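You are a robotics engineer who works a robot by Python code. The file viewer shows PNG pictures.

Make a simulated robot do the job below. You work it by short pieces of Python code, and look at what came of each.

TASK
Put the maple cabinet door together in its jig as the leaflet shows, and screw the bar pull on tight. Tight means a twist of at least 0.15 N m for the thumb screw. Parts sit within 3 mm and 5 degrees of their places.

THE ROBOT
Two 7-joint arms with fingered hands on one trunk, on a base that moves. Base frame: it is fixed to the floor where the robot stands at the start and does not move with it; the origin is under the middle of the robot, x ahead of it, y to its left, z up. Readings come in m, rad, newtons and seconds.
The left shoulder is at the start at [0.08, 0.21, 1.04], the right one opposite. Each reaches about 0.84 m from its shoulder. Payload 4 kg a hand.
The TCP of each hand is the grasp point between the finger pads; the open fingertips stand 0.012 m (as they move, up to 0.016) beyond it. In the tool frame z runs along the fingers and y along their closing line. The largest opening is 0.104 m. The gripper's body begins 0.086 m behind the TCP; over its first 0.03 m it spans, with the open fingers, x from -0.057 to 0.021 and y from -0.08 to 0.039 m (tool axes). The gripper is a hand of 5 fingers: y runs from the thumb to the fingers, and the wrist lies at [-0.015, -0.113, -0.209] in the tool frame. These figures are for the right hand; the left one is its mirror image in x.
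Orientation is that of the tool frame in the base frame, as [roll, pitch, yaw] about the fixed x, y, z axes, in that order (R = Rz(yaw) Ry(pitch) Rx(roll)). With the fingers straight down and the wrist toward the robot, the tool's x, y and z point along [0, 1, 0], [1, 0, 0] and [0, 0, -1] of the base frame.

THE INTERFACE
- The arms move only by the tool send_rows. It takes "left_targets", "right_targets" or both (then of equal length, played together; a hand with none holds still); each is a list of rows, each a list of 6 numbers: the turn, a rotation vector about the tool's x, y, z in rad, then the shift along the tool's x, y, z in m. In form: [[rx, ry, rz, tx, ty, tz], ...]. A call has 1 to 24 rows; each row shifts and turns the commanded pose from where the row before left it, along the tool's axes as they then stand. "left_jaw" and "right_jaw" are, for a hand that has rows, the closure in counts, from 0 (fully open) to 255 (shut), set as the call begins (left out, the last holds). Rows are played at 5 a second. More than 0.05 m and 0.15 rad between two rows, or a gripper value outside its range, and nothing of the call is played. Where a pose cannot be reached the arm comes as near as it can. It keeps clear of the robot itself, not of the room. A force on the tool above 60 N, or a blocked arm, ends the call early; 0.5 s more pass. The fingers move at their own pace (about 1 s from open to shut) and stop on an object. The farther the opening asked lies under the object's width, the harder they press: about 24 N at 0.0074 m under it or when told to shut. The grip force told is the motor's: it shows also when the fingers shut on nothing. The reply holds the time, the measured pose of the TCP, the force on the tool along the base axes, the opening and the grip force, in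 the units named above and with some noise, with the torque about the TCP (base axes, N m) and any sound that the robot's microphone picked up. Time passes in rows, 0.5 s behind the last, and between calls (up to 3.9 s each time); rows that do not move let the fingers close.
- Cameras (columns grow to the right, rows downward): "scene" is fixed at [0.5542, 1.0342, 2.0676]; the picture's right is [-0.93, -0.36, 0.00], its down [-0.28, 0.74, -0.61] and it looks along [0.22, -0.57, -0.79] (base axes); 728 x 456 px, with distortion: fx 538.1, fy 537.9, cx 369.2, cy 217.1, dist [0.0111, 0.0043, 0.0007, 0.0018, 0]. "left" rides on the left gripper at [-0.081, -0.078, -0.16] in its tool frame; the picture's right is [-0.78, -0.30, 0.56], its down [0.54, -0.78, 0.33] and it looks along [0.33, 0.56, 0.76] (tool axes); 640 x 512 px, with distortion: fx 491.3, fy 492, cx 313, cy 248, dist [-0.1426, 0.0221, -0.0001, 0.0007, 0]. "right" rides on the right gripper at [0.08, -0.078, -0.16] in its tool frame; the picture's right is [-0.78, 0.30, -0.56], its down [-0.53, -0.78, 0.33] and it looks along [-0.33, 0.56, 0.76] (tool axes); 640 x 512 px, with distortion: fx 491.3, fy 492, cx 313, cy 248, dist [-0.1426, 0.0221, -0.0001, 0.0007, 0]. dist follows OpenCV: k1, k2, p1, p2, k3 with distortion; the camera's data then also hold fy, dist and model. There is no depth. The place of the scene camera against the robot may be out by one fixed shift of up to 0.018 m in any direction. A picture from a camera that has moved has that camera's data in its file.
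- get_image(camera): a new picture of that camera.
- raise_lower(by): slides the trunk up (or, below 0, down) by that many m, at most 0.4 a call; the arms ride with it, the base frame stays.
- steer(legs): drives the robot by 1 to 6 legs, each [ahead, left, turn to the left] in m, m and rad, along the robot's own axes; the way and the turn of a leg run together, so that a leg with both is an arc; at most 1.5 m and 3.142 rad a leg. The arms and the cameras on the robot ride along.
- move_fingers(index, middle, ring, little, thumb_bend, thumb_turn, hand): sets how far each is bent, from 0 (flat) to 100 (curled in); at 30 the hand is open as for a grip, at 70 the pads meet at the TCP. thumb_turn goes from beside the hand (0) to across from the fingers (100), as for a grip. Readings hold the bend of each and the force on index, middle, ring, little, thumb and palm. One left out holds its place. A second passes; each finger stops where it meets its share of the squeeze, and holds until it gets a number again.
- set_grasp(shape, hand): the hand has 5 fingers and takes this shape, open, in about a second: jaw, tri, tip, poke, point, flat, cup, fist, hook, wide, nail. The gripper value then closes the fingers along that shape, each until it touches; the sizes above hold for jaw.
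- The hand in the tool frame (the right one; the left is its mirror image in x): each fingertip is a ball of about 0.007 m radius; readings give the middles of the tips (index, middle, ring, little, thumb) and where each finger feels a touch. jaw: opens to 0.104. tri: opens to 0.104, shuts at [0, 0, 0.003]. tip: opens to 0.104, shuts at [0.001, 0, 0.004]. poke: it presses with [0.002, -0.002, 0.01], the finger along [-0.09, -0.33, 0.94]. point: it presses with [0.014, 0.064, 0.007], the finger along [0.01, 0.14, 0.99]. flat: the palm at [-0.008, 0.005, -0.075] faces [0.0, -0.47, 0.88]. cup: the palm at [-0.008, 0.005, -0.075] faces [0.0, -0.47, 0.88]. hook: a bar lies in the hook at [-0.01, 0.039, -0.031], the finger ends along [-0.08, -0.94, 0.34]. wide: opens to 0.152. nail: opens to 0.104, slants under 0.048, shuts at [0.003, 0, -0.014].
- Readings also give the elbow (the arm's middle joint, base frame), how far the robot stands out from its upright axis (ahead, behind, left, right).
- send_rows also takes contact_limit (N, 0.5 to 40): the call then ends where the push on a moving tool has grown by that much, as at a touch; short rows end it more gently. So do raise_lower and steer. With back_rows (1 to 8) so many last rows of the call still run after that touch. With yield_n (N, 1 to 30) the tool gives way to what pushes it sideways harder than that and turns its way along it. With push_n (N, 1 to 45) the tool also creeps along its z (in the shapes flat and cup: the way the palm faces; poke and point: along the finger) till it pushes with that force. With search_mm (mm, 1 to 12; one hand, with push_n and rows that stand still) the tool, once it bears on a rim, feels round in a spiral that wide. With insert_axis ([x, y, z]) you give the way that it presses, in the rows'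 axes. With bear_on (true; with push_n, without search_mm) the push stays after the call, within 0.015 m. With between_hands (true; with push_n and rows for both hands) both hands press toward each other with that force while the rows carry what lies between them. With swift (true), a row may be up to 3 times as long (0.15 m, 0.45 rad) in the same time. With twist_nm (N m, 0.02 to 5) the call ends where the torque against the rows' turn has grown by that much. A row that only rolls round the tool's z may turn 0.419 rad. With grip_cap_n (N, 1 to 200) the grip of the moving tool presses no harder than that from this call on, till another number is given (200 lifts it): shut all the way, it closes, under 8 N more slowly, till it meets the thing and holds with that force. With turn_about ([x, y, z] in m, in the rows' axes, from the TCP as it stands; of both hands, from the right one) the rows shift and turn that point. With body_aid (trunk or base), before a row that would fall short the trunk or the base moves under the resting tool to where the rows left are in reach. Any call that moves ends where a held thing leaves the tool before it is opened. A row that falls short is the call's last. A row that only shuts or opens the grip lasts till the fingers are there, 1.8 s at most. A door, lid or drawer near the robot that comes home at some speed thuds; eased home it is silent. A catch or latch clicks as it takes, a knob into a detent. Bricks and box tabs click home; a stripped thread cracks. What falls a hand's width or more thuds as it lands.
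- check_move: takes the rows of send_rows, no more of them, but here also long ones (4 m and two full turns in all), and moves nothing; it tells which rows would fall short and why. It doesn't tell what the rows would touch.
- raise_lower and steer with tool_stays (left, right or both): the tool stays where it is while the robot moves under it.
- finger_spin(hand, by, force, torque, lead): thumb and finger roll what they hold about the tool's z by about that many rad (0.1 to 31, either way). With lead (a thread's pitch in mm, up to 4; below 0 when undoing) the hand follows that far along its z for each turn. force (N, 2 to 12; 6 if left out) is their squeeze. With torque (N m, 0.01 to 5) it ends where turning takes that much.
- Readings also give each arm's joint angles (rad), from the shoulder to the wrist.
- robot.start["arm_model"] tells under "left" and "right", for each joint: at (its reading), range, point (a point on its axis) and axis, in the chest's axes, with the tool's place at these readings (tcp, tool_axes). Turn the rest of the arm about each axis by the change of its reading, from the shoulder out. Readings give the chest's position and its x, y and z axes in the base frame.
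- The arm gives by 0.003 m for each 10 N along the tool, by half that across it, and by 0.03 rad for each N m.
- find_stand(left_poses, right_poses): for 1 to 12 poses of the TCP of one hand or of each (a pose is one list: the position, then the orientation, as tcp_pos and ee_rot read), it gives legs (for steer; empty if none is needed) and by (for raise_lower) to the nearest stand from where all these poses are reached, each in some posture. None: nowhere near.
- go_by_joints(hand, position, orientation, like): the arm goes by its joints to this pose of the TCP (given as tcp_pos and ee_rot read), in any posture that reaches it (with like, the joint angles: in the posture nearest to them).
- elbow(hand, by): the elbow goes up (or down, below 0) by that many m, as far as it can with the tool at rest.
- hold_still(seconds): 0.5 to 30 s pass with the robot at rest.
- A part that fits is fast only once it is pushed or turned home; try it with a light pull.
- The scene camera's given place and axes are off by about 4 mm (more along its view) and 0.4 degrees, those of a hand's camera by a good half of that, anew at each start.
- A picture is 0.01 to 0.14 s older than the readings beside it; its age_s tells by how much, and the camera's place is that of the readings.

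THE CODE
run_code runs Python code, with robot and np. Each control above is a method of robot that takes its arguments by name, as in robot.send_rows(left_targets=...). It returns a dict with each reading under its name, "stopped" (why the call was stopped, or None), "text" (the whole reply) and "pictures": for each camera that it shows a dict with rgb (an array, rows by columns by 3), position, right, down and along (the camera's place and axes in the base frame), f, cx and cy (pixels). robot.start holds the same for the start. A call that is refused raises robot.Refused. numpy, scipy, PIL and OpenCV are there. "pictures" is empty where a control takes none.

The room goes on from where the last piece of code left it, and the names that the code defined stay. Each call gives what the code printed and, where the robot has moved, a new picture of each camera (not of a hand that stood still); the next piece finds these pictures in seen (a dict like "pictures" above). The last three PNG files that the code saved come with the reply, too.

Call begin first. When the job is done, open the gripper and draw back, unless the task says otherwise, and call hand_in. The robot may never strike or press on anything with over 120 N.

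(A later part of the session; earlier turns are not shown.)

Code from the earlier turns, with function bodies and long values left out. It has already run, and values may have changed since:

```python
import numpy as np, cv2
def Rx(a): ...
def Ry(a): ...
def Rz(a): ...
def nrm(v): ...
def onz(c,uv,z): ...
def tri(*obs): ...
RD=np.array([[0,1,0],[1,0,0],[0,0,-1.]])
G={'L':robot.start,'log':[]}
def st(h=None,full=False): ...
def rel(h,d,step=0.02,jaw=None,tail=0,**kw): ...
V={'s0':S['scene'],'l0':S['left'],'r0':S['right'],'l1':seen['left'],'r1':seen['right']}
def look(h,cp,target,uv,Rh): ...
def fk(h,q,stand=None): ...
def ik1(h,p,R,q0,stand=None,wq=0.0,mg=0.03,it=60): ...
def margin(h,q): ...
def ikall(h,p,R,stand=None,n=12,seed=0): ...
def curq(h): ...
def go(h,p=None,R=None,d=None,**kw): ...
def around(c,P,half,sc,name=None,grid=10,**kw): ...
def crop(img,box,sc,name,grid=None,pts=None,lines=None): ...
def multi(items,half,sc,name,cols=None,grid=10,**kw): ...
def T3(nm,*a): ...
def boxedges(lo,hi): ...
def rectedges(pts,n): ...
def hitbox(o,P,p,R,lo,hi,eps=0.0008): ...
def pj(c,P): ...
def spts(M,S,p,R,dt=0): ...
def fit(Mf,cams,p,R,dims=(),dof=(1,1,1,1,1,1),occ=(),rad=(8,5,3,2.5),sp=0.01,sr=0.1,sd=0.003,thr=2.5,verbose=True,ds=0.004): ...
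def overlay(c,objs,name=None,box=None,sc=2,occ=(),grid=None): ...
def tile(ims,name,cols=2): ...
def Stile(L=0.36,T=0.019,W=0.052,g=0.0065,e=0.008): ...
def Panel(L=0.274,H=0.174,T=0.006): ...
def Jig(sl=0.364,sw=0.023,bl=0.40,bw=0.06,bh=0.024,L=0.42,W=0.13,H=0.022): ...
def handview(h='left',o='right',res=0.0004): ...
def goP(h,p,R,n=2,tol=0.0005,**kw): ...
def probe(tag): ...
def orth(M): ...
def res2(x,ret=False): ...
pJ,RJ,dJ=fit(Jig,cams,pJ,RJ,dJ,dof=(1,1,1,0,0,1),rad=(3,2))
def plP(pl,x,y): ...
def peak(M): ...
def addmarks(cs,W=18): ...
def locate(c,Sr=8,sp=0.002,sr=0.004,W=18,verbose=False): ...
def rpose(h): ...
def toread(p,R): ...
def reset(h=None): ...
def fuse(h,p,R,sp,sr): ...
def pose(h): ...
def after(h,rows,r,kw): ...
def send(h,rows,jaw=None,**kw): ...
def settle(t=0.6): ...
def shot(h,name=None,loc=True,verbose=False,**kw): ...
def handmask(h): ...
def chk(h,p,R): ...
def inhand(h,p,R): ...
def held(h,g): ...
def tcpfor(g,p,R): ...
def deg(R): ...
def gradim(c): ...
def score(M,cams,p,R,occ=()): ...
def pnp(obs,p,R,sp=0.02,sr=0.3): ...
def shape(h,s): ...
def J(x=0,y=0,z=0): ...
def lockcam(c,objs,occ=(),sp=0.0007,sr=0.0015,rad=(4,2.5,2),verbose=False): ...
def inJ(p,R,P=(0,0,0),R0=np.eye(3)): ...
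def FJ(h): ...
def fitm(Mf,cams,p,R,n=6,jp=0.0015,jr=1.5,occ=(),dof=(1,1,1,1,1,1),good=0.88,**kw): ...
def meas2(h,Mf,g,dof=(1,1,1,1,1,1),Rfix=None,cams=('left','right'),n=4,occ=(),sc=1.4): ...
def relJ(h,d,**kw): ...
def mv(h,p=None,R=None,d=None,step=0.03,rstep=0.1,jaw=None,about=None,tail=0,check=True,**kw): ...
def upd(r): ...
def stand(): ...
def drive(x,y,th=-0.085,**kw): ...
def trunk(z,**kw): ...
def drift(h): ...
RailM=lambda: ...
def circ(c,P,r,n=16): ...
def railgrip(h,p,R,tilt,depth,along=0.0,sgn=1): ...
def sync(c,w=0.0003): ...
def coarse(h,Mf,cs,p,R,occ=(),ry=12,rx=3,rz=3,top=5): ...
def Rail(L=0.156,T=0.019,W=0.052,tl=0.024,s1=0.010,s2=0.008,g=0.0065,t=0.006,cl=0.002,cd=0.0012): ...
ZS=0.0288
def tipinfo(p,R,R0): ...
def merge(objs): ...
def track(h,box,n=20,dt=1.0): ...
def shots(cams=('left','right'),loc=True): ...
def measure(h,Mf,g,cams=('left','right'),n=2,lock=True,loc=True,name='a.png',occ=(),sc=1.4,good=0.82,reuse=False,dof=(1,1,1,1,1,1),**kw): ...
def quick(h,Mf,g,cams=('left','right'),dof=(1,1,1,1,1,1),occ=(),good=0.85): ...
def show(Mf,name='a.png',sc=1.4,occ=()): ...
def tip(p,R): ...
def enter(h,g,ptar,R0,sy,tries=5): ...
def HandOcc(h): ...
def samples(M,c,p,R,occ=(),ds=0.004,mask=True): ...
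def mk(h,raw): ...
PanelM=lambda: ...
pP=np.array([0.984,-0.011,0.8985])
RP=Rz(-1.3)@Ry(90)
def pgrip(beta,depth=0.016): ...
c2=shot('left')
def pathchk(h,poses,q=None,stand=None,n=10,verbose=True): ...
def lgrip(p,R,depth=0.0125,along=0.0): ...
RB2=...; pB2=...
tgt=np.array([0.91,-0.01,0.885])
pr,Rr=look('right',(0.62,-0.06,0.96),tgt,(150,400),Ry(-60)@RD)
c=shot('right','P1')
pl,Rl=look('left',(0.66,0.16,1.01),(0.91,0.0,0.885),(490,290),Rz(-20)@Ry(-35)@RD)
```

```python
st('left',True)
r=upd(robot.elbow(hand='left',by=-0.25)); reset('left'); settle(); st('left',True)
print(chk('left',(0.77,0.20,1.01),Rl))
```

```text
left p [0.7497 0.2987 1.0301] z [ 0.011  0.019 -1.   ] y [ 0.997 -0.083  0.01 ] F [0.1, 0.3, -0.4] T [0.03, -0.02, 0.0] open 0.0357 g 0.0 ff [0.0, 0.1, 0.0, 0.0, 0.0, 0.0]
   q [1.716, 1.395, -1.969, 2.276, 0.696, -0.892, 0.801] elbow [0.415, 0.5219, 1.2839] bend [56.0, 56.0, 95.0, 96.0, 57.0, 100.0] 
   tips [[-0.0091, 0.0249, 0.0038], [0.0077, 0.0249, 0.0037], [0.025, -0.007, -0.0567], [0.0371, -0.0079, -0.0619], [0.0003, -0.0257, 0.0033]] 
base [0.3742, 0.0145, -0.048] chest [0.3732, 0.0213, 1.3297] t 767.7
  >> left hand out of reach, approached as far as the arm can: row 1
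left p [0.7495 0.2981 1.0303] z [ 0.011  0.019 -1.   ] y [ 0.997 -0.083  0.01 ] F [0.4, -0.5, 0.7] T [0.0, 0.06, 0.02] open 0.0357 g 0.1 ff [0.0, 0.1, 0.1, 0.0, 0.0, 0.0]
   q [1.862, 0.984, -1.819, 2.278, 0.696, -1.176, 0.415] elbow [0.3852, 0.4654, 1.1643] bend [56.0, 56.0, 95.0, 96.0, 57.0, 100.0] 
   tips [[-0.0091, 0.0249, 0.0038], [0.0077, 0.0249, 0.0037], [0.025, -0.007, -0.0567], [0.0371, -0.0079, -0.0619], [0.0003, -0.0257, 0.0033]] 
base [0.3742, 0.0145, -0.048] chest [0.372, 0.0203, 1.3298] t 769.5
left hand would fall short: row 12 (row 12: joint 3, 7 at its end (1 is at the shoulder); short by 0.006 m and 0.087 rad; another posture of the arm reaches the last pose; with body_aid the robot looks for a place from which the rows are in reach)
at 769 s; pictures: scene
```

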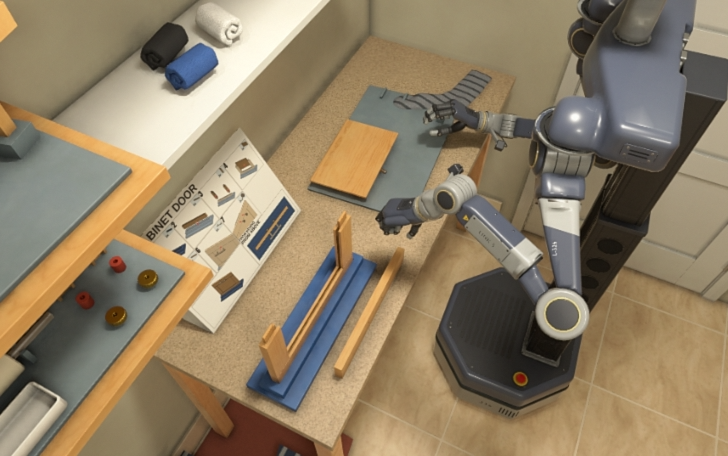

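```python
p0,R0=pose('left')
print(chk('left',pl,Rl)); print(chk('left',pl+[0,0,0.04],Rl)); print(chk('left',(0.80,0.17,1.0),R0))
for q in ikall('left',pl,Rl): print(q.round(2),round(margin('left',q),2),fk('left',q)[2][3])
go('left',(0.79,0.19,1.0),R0); st('left',True)
print(chk('left',pl,Rl))
```

```text
every row is in reach
every row is in reach
every row is in reach
[-0.07 -0.24  0.27  1.61  1.67 -0.78 -1.6 ] 0.92 [0.3707 0.231  1.0428]
[ 0.85 -0.25 -0.42  1.61  1.46 -0.99 -1.6 ] 0.9 [0.3888 0.1646 1.0442]
[-0.49 -0.28  0.56  1.61 -1.34  0.66  1.51] 0.87 [0.3681 0.2676 1.0467]
[-1.43 -0.69  0.85  1.61  0.17  0.31  0.48] 0.44 [0.4252 0.424  1.1069]
[-1.3   0.58  2.28  1.61  1.03 -1.46 -1.77] 0.29 [0.4833 0.05   1.0871]
[ 1.57  0.8  -2.32  1.61  0.7   0.37  0.07] 0.24 [0.4565 0.4506 1.1309]
[-1.5  -0.74  0.84  1.61 -2.71 -0.33 -2.88] 0.13 [0.4392 0.4374 1.1178]
[ 1.61  0.77 -2.31  1.61 -2.59 -0.35 -2.96] 0.04 [0.4462 0.4431 1.1231]
left p [0.7897 0.1914 0.9992] z [ 0.011  0.019 -1.   ] y [ 0.997 -0.083  0.01 ] F [-0.2, -0.4, -0.4] T [0.0, 0.03, 0.01] open 0.0357 g 0.1 ff [0.0, 0.1, 0.1, 0.1, 0.1, 0.0]
   q [1.395, 0.71, -1.824, 2.175, 0.283, -1.377, 0.695] elbow [0.4868, 0.4266, 1.107] bend [56.0, 56.0, 95.0, 96.0, 57.0, 100.0] 
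   tips [[-0.0091, 0.0249, 0.0038], [0.0077, 0.0249, 0.0037], [0.025, -0.007, -0.0567], [0.0371, -0.0079, -0.0619], [0.0003, -0.0257, 0.0033]] 
base [0.3742, 0.0145, -0.048] chest [0.3724, 0.0199, 1.3298] t 772.0
every row is in reach
at 772 s; pictures: scene, left
```

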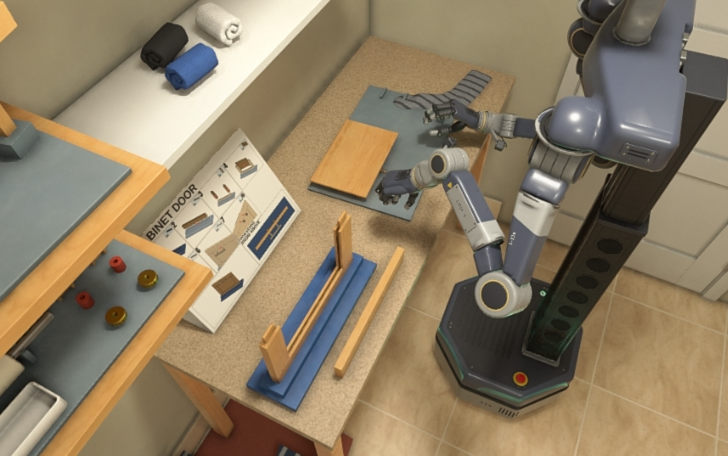

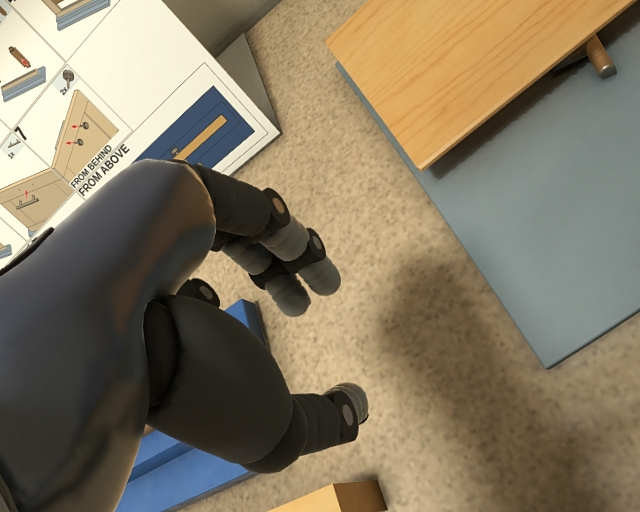

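```python
go('left',pl+[0,0,0.01],Rl,step=0.015,rstep=0.07); st('left',True)
c2=shot('left','P2'); crop(c2,(330,150,640,460),3.5,'a.png',grid=20)
c=V['P1']
for n,uv,z in [('end',(116,417),0.877),('bar',(205,412),0.877),('post',(104,389),0.877),('batL',(40,365),0.872),('batR',(244,470),0.872)]: print(n,onz(c,uv,z))
```

```text
left p [0.8421 0.1236 0.956 ] z [ 0.544 -0.487 -0.683] y [ 0.616 -0.321  0.719] F [0.5, 0.5, 0.4] T [0.01, -0.01, -0.02] open 0.0357 g 0.0 ff [0.1, 0.0, 0.0, 0.0, 0.0, 0.0]
   q [1.765, 0.679, -2.286, 1.651, 0.031, 0.272, 0.592] elbow [0.4173, 0.4185, 1.1024] bend [56.0, 56.0, 95.0, 96.0, 57.0, 100.0] 
   tips [[-0.0091, 0.0249, 0.0038], [0.0077, 0.0249, 0.0037], [0.025, -0.007, -0.0567], [0.0371, -0.0079, -0.0619], [0.0003, -0.0257, 0.0033]] 
base [0.3742, 0.0145, -0.048] chest [0.3722, 0.02, 1.3302] t 776.0
end [ 0.8857 -0.0004  0.877 ]
bar [ 0.9886 -0.0343  0.877 ]
post [0.9219 0.0219 0.877 ]
batL [0.9189 0.0636 0.872 ]
batR [ 0.9203 -0.0747  0.872 ]
at 776 s; pictures: scene, left, a.png
```

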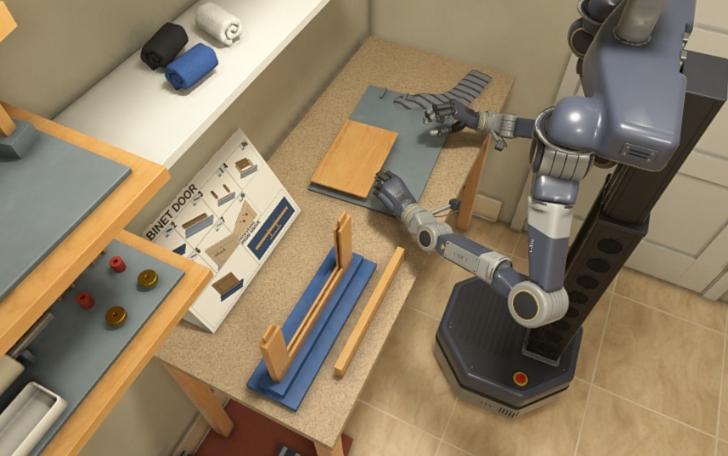

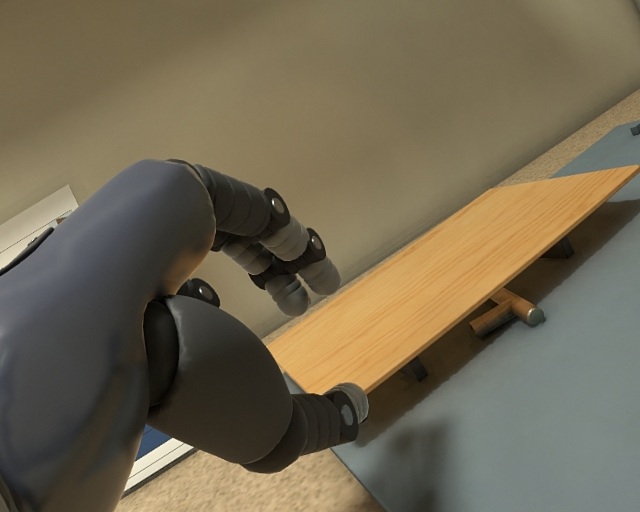

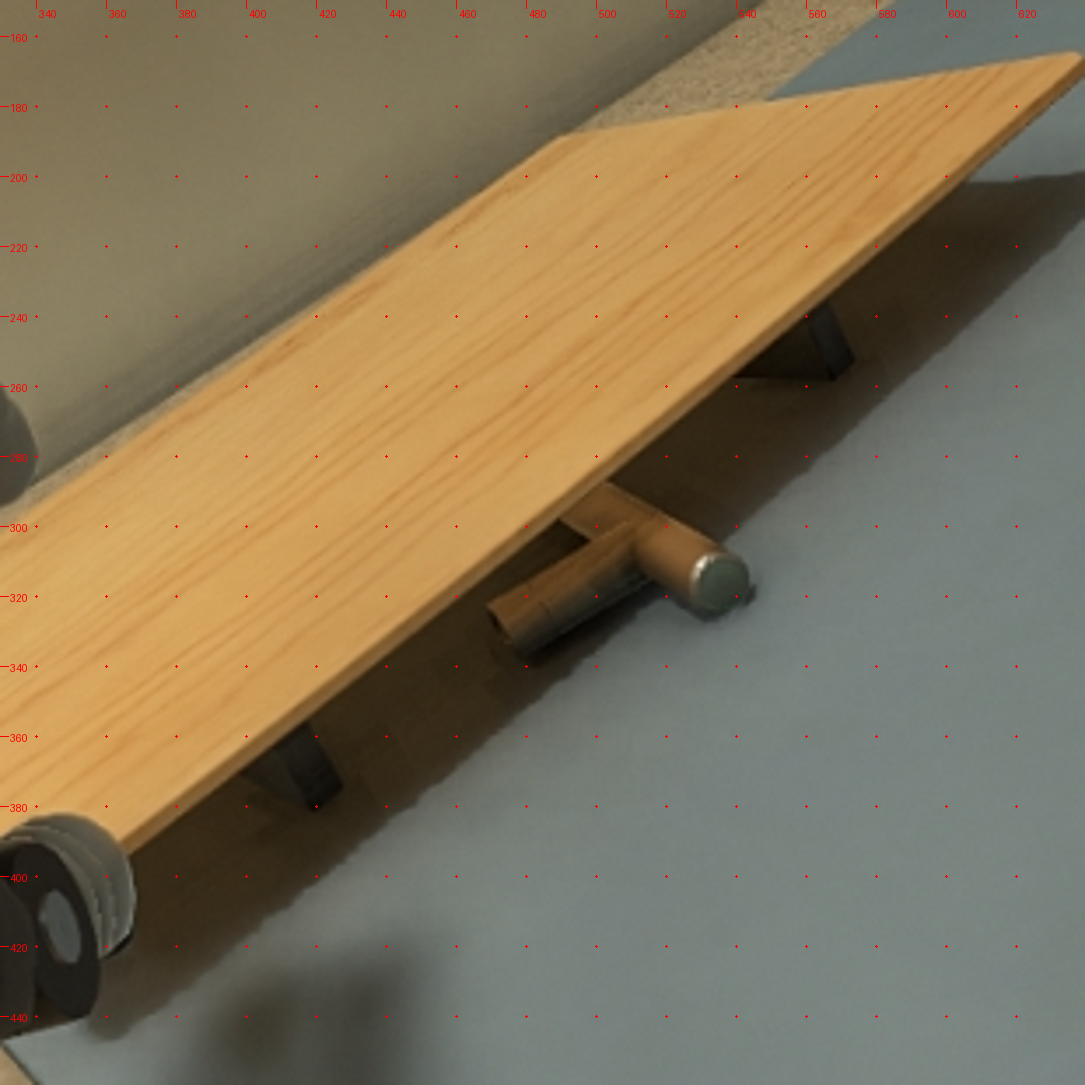

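```python
c,c2=V['P1'],V['P2']; print(c['located'],c2['located'])
print('end',tri((c,(116,417.5)),(c2,(535.5,316.5))))
print('batL',tri((c,(40,365)),(c2,(423.5,377.5))),'batR',tri((c,(244,470)),(c2,(570.5,255.5))))
print('post',tri((c,(104,389)),(c2,(474,330))))
c3=shot('right','P3')
pP2,RP2=fitm(PanelM,[c,c2,c3],pP,RP); print(pP2,deg(RP2@RP.T)); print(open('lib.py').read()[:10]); import dis
print(PanelM()['B'], len(PanelM()['E']))
tile([overlay(k,[(PanelM(),pP2,RP2)],sc=1.4) for k in (c,c2)],'a.png')
```

```text
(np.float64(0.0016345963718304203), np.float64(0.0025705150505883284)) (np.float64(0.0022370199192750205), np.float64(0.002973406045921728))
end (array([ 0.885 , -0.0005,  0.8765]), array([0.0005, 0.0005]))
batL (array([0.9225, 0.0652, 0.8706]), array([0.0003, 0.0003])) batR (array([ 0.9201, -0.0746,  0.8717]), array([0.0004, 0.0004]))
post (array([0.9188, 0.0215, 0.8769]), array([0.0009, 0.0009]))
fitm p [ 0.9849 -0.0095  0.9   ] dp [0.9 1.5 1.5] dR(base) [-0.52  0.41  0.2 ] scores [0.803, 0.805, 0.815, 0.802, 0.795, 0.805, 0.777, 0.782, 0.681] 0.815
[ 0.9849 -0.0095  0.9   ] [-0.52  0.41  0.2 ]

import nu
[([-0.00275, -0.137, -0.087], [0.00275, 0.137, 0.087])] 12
at 776 s; pictures: a.png
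```

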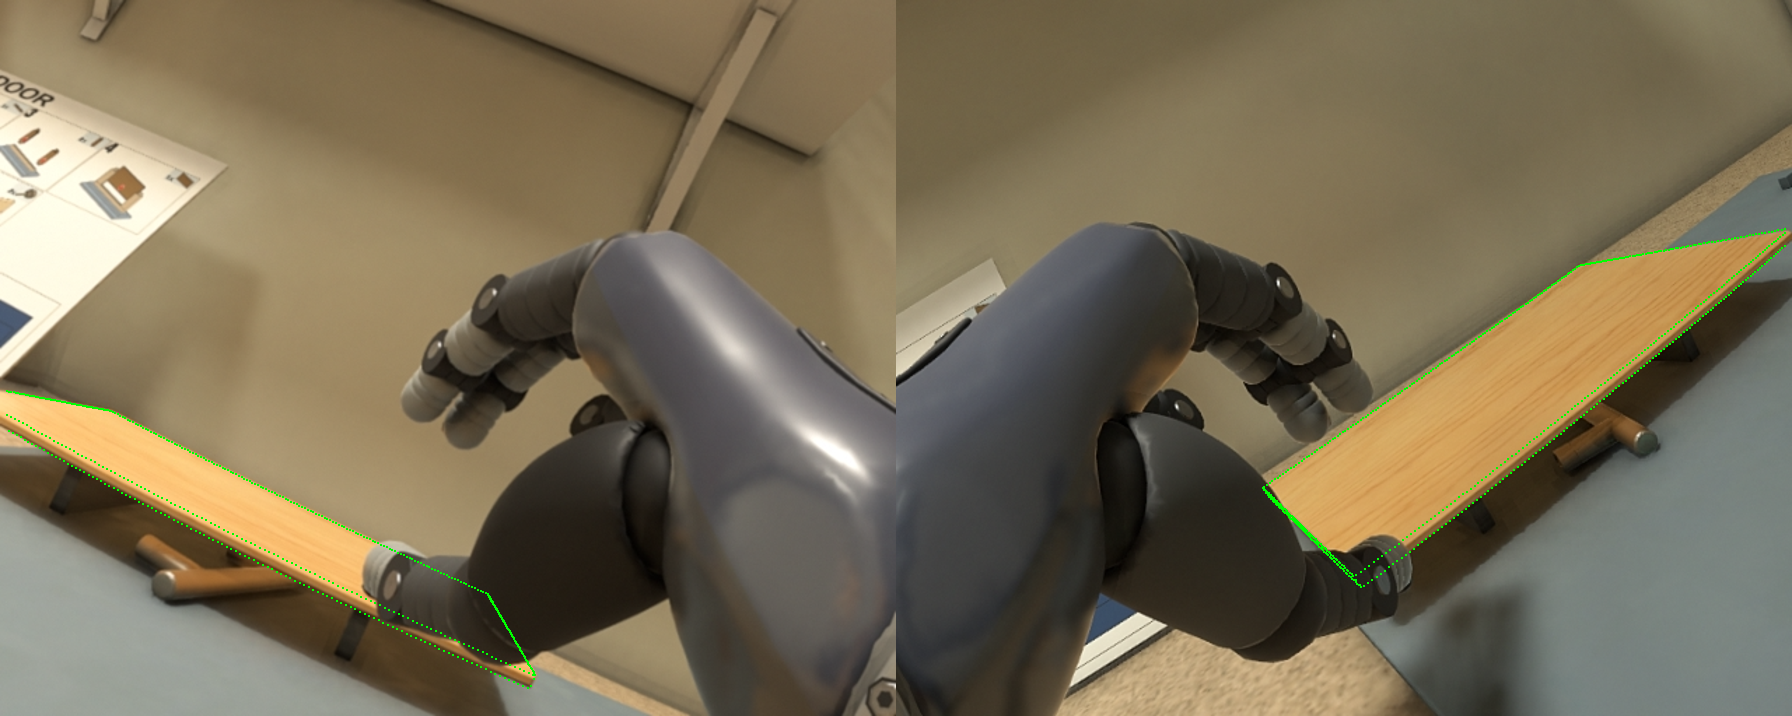

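```python
ims=[crop(c,(330,440,400,510),9,None,grid=10),crop(c3,(215,415,285,485),9,None,grid=10),crop(c2,(575,140,640,210),9,None,grid=10),crop(c2,(455,160,525,230),9,None,grid=10)]
tile(ims,'a.png')
```

```text
at 776 s; pictures: a.png
```

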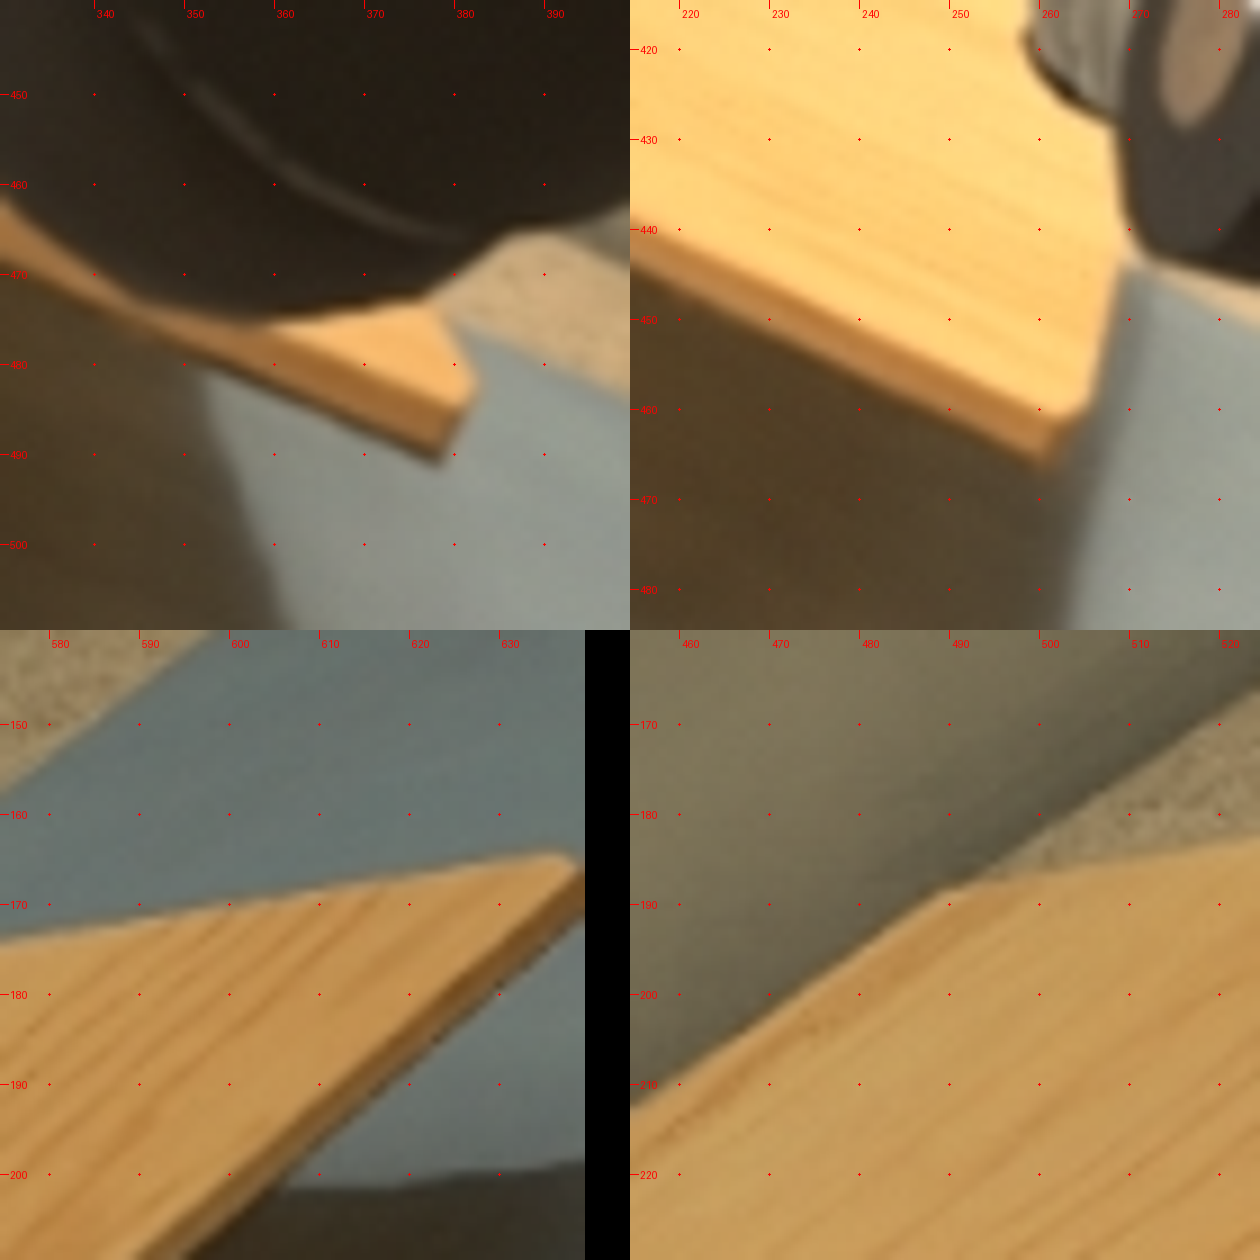

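```python
def PanelC(L=0.274,H=0.174,T=0.0058,t=0.003,ch=0.003):
    E=[];A=lambda *v:np.array(v,float)
    for sx in(-1,1):
        for sz in(-1,1):
            E.append((A(sx*t/2,-L/2,sz*H/2),A(sx*t/2,L/2,sz*H/2),[A(0,0,sz),nrm([sx*ch,0,sz*(T-t)/2])]))
        for sy in(-1,1):
            E.append((A(sx*T/2,sy*L/2,-H/2+ch),A(sx*T/2,sy*L/2,H/2-ch),[A(sx,0,0),A(0,sy,0)]))
    return {'E':E,'B':[([-t/2+1e-4,-L/2,-H/2],[t/2-1e-4,L/2,H/2]),([-T/2,-L/2,-H/2+0.012],[T/2,L/2,H/2-0.012])]}
cams=[c,c2,c3]+[k for k in G.get('cs',[])]
pP2,RP2,dm=fit(lambda L,H,T,t:PanelC(L,H,T,t),cams,pP,RP,dims=(0.274,0.174,0.0058,0.003),sd=0.001,rad=(5,3,2,2))
pP2,RP2,dm=fit(PanelC,cams,pP,RP,dof=(1,1,1,1,0,0),rad=(5,3,2,2)); print(score(PanelC(),cams,pP2,RP2),deg(RP2@Ry(-90)))
tile([overlay(k,[(PanelC(),pP2,RP2)],sc=1.4) for k in (c,c2,c3,cams[-1])],'a.png')
```

```text
fit p [ 0.985  -0.0105  0.8997] dp [1.  0.5 1.2] drot(obj,deg) [-0.1  -0.04 -0.43] dims [0.2747 0.1753 0.0051 0.0028] res [(116, 0.71), (173, 0.26), (101, 0.47), (104, 0.24)]
fit p [ 0.9846 -0.0114  0.8997] dp [ 0.6 -0.4  1.2] drot(obj,deg) [-0.71  0.    0.  ] dims [] res [(113, 0.76), (166, 0.51), (101, 0.73), (105, 0.31)]
0.9812813954358707 [-0.    0.   -0.59]
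at 776 s; pictures: a.png
```

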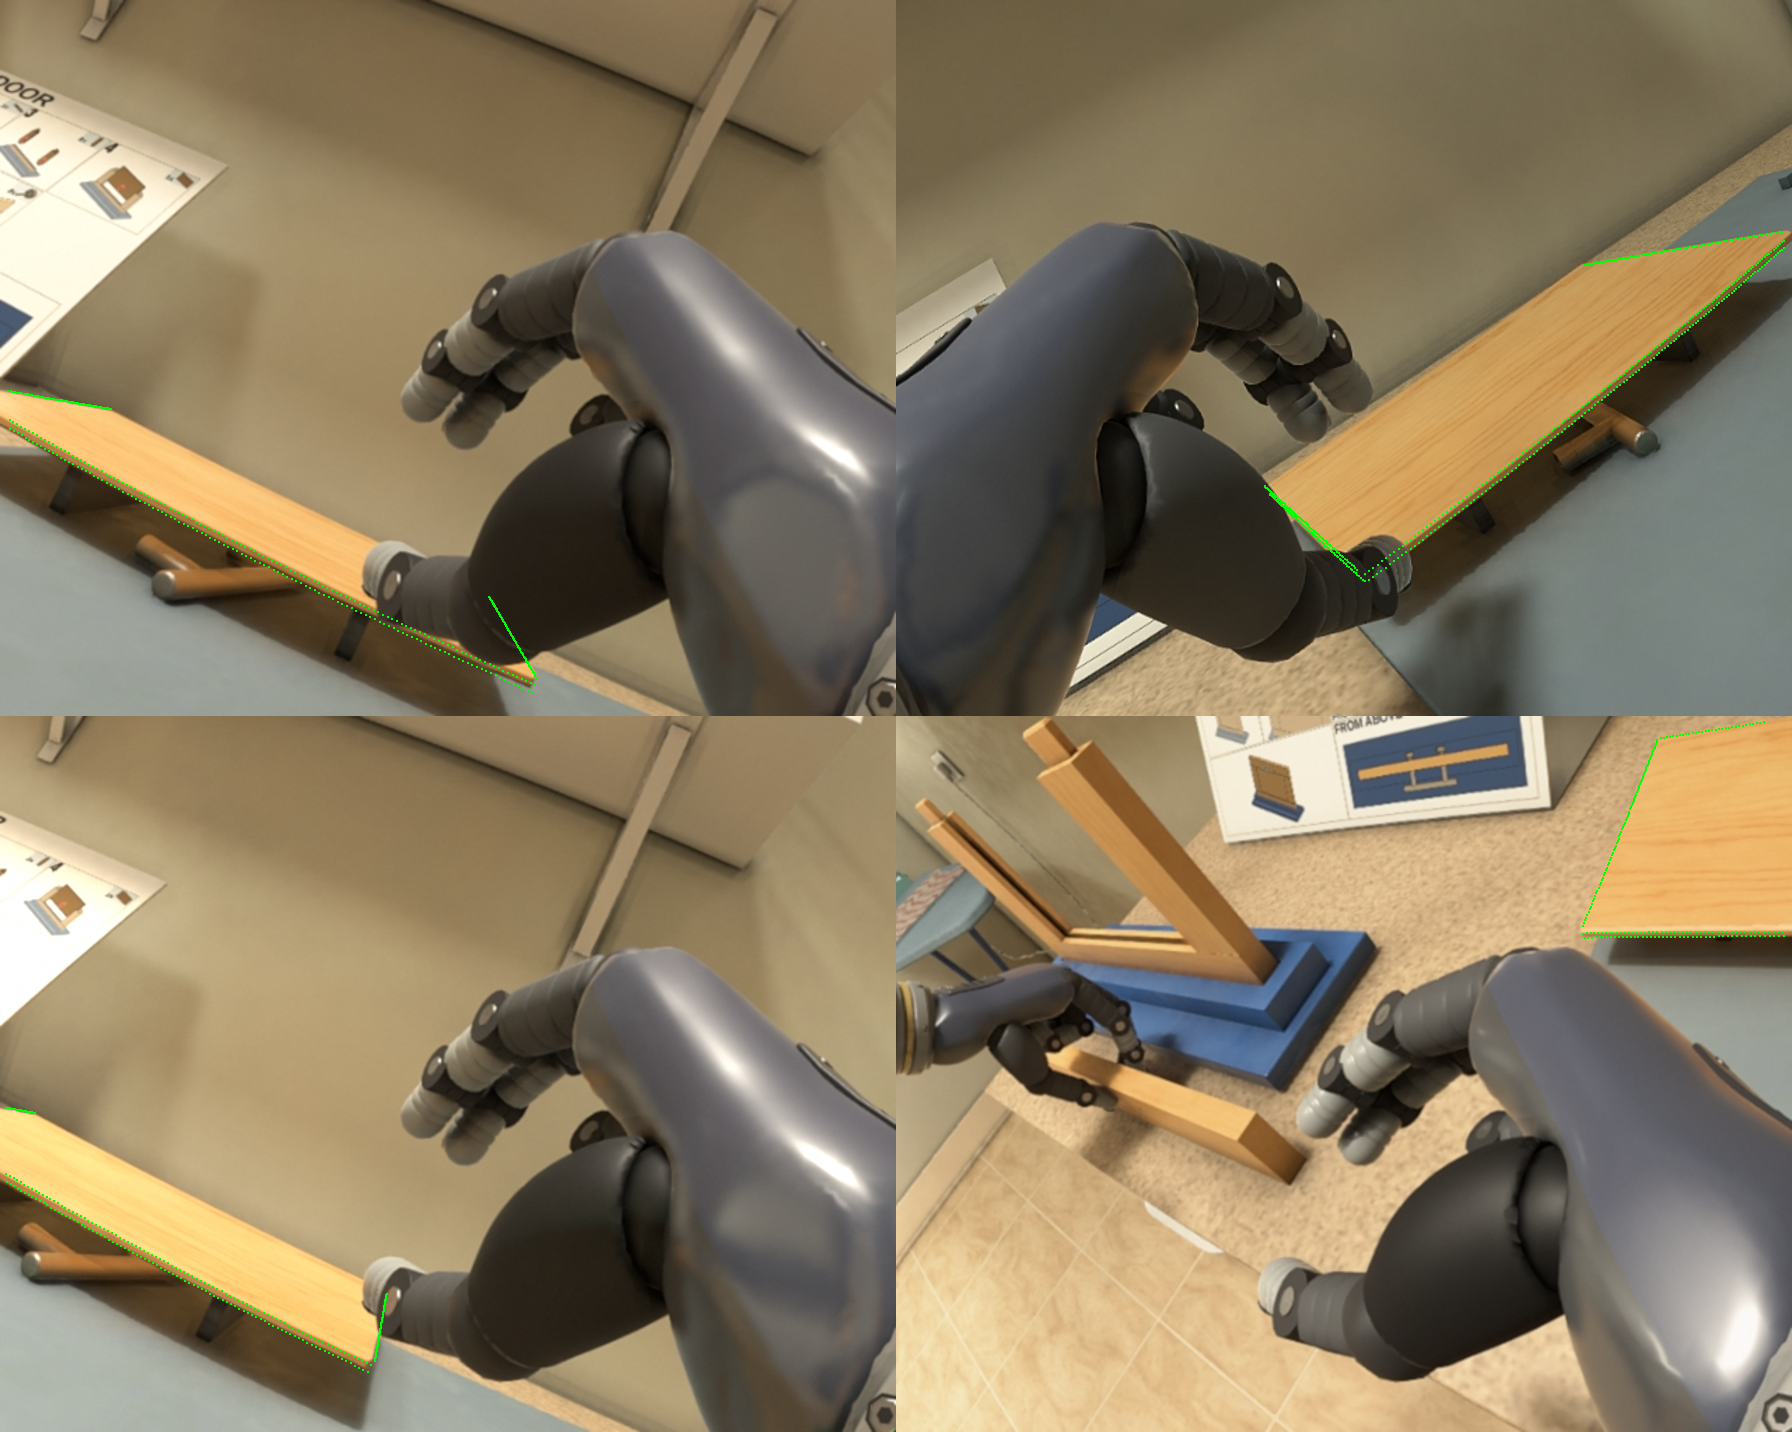

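```python
pP=np.array([0.9848,-0.011,0.8997]); RP=Rz(-1.0)@Ry(90)
go('left',(0.86,0.15,0.99),RD,jaw=240); st('left',True)
go('left',(0.983,0.158,0.96),RD); go('left',(0.983,0.158,0.9035),RD,step=0.01,contact_limit=3); st('left',True)
pr,Rr=look('right',(0.72,-0.10,1.12),(0.96,0.0,0.9),(170,260),Ry(-25)@RD); print(pr,Rr[:,2]); go('right',pr,Rr)
cs=shots(); tile([overlay(k,[(PanelC(),pP,RP)],sc=1.4) for k in cs],'a.png')
```

```text
left p [0.8605 0.1493 0.9909] z [ 0.004 -0.001 -1.   ] y [ 1.    -0.003  0.004] F [0.8, 0.1, -0.3] T [0.02, -0.02, 0.01] open 0.0049 g 0.1 ff [0.0, 0.0, 0.0, 0.1, 0.0, 0.0]
   q [0.922, 0.653, -1.457, 1.902, 0.23, -1.433, 0.768] elbow [0.5625, 0.3781, 1.0893] bend [67.0, 68.0, 95.0, 96.0, 69.0, 100.0] 
   tips [[-0.0091, 0.0095, 0.004], [0.0094, 0.0091, 0.0039], [0.0248, -0.0072, -0.0552], [0.0363, -0.0077, -0.063], [0.0012, -0.011, 0.0034]] 
base [0.3742, 0.0145, -0.048] chest [0.3734, 0.0204, 1.3275] t 779.1
left p [0.9824 0.1568 0.9036] z [ 0.    -0.001 -1.   ] y [ 1.    -0.001  0.   ] F [0.0, 0.0, -0.3] T [0.02, -0.01, -0.02] open 0.0049 g 0.0 ff [0.0, 0.0, 0.1, 0.0, 0.0, 0.1]
   q [0.614, 0.77, -1.295, 1.258, 0.326, -1.011, 0.719] elbow [0.6242, 0.3516, 1.1106] bend [67.0, 68.0, 95.0, 96.0, 69.0, 100.0] 
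   tips [[-0.0091, 0.0095, 0.004], [0.0094, 0.0091, 0.0039], [0.0248, -0.0072, -0.0552], [0.0363, -0.0077, -0.063], [0.0012, -0.011, 0.0034]] 
base [0.3742, 0.0145, -0.048] chest [0.3747, 0.0193, 1.3286] t 784.6
[ 0.8649 -0.1037  0.9868] [ 0.3148  0.358  -0.8791]
at 787 s; pictures: scene, right, left, a.png
```

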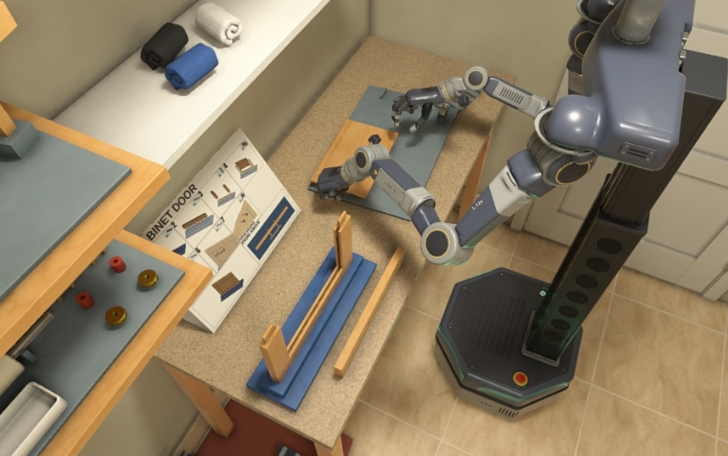

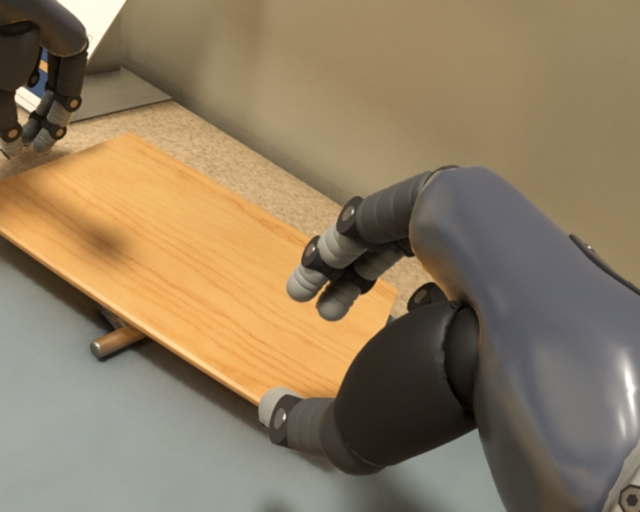

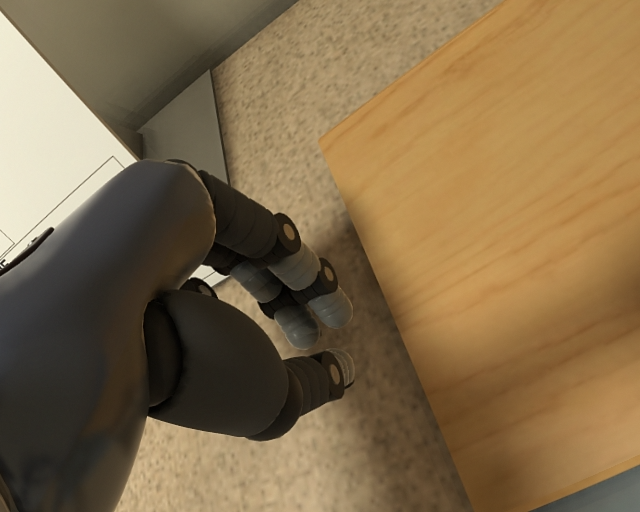

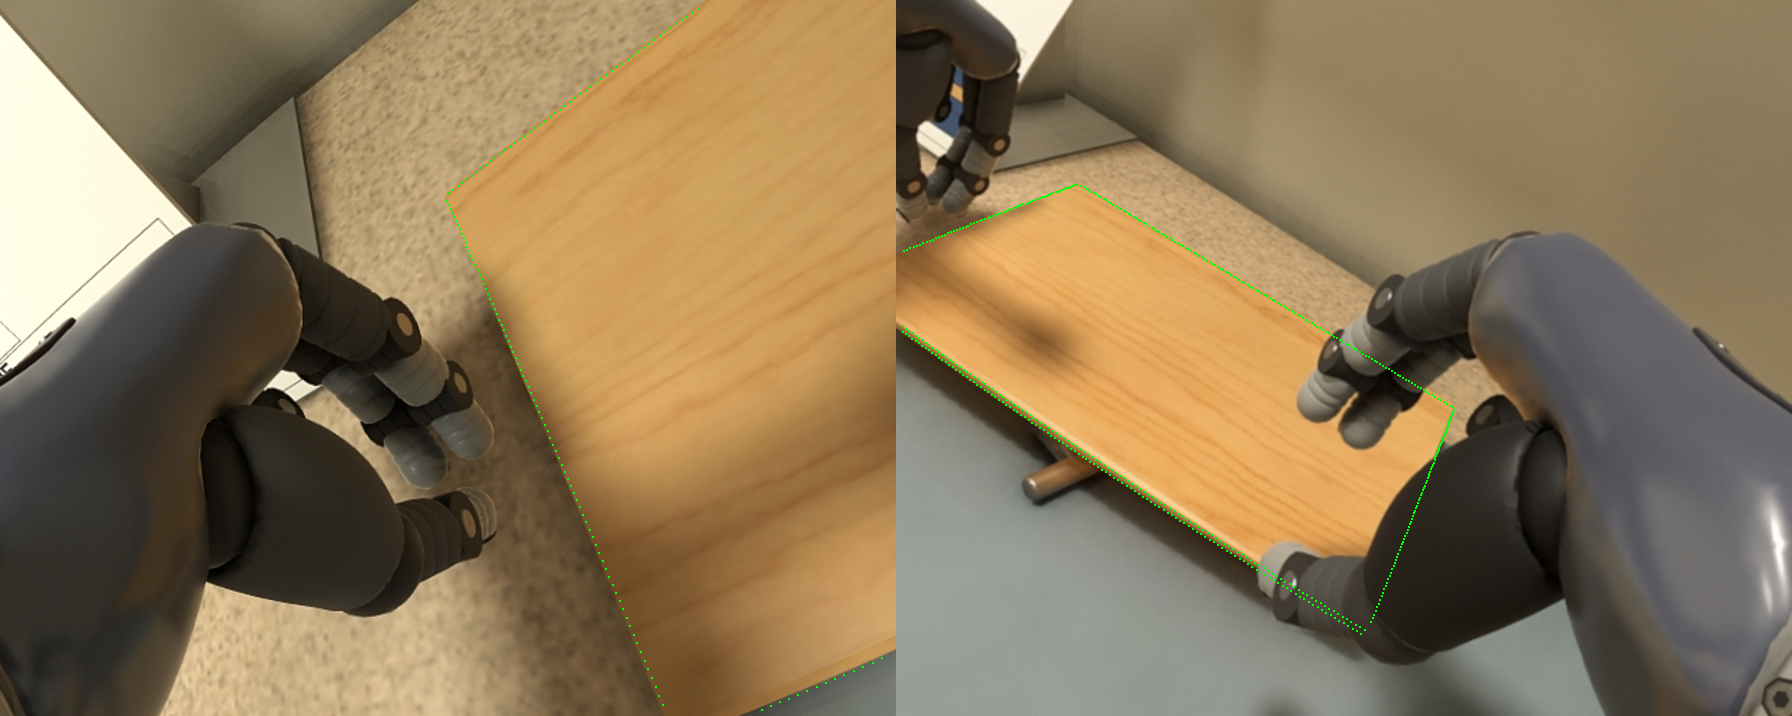

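```python
rel('left',[-0.0075,0,-0.0005]); r=rel('left',[0,-0.040,0],step=0.004,contact_limit=5); settle(); st('left')
rel('left',[0,0.015,0],step=0.008); rel('left',[0,0,0.05]); settle()
cs=shots(); pP,RP=fitm(PanelC,cs,pP+[0,-0.025,0],RP,dof=(0,1,1,1,0,0),jp=0.004); print(deg(RP@Ry(-90)))
tile([overlay(k,[(PanelC(),pP,RP)],sc=1.4) for k in cs],'a.png')
```

```text
left p [0.9749 0.117  0.9035] z [-0. -0. -1.] y [ 1.    -0.003 -0.   ] F [0.2, -0.8, 0.5] T [0.0, -0.01, 0.03] open 0.005 g 0.1 ff [0.0, 0.0, 0.1, 0.0, 0.0, 0.1]
fitm p [ 0.9851 -0.037   0.8997] dp [ 0.3 -1.   0. ] dR(base) [ 0.   -0.   -0.08] scores [0.987, 0.984, 0.985, 0.987, 0.771, 0.986, 0.984, 0.742, 0.646] 0.985
[ 0.   -0.   -1.08]
at 793 s; pictures: scene, left, a.png
```

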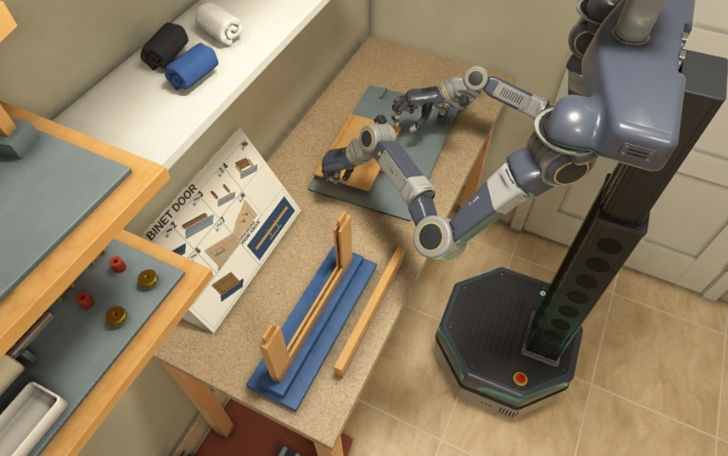

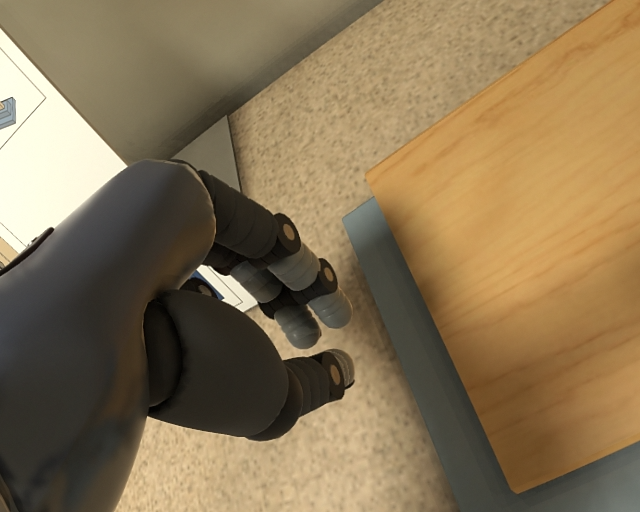

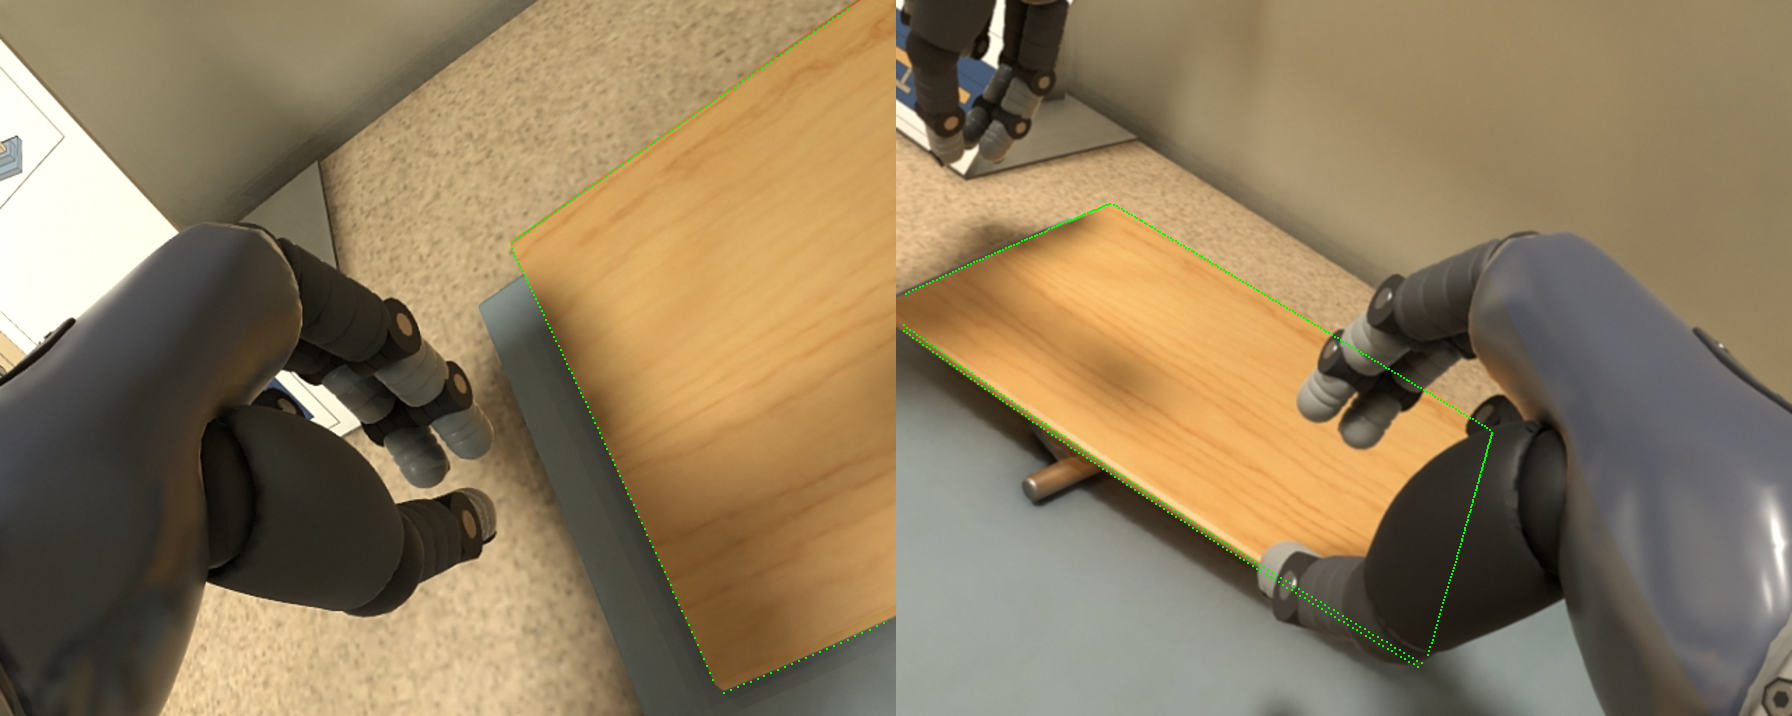

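```python
go('left',(0.85,0.18,1.02),RD)
phi=52; RPy=Rz(-1.08)
Rgp=RPy@Ry(-phi)@RD; pgp=pP+RPy@np.array([-0.087+0.016,0,0])-Rgp[:,2]*0.0035; print(pgp)
ptop=J(0,0,0); ptop[2]=1.114+0.012+0.158; pbot=ptop.copy(); pbot[2]=pJ[2]+ZS-0.010+0.158; Rtop=RJ@RD; print(ptop,pbot)
for h in('left','right'):
    print(h,'pick',[(q.round(2),round(margin(h,q),2)) for q in ikall(h,pgp,Rgp)[:2]])
    for sx in (0.30,0.38):
      for sy in ((0.25,0.35,0.45) if h=='left' else (0.45,0.55,0.65)):
        S_=(sx,sy,-0.07,1.46); qs=ikall(h,ptop,Rtop,S_,n=8)
        print(h,sx,sy,[(q.round(2),round(margin(h,q),2),fk(h,q,S_)[2][3].round(2)) for q in qs[:1]])
```

```text
[ 0.9113 -0.0356  0.9019]
[0.8845 0.5155 1.284 ] [0.8845 0.5155 1.0822]
left pick [(array([-0.51,  0.2 , -0.38,  1.01,  1.38,  0.93, -1.12]), 0.98), (array([-0.52,  0.2 , -0.36,  1.01, -1.77, -0.93,  2.03]), 0.98)]
left 0.3 0.25 [(array([ 1.03,  1.34, -1.21,  1.58,  1.06, -1.34,  0.43]), 0.67, array([0.54, 0.7 , 1.38]))]
left 0.3 0.35 [(array([-0.77,  1.53,  1.42,  1.63, -1.04, -1.31, -0.91]), 0.63, array([0.58, 0.32, 1.45]))]
left 0.3 0.45 [(array([-0.98,  1.49,  1.38,  1.56, -1.13, -1.23, -0.62]), 0.67, array([0.52, 0.38, 1.43]))]
left 0.38 0.25 [(array([ 1.25,  1.34, -1.27,  1.9 ,  1.11, -1.37,  0.54]), 0.62, array([0.56, 0.73, 1.39]))]
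left 0.38 0.35 [(array([ 0.98,  1.47, -1.37,  1.95,  1.04, -1.39,  0.91]), 0.62, array([0.64, 0.8 , 1.43]))]
left 0.38 0.45 [(array([-1.21,  1.49,  1.39,  1.87, -1.14, -1.27, -0.71]), 0.66, array([0.54, 0.36, 1.43]))]
right pick [(array([-0.63,  0.04,  0.03,  1.17,  1.1 ,  0.66, -0.98]), 1.14), (array([-0.44,  0.04, -0.18,  1.17, -2.03, -0.67,  2.15]), 0.83)]
right 0.3 0.45 [(array([-1.17,  1.45,  1.24,  1.08, -1.42, -1.17,  0.18]), 0.69, array([0.48, 0.51, 1.42]))]
right 0.3 0.55 [(array([-1.12,  1.46,  1.31,  1.34, -1.3 , -1.16, -0.16]), 0.7, array([0.49, 0.6 , 1.42]))]
right 0.3 0.65 [(array([-0.98,  1.48,  1.36,  1.48, -1.18, -1.19, -0.48]), 0.68, array([0.53, 0.68, 1.43]))]
right 0.38 0.45 [(array([-1.43,  1.39,  1.23,  1.41, -1.4 , -1.23,  0.12]), 0.44, array([0.48, 0.53, 1.4 ]))]
right 0.38 0.55 [(array([-1.37,  1.43,  1.32,  1.66, -1.3 , -1.2 , -0.25]), 0.5, array([0.5 , 0.62, 1.41]))]
right 0.38 0.65 [(array([-1.19,  1.48,  1.38,  1.81, -1.17, -1.24, -0.61]), 0.68, array([0.55, 0.71, 1.43]))]
at 795 s; pictures: scene, left
```

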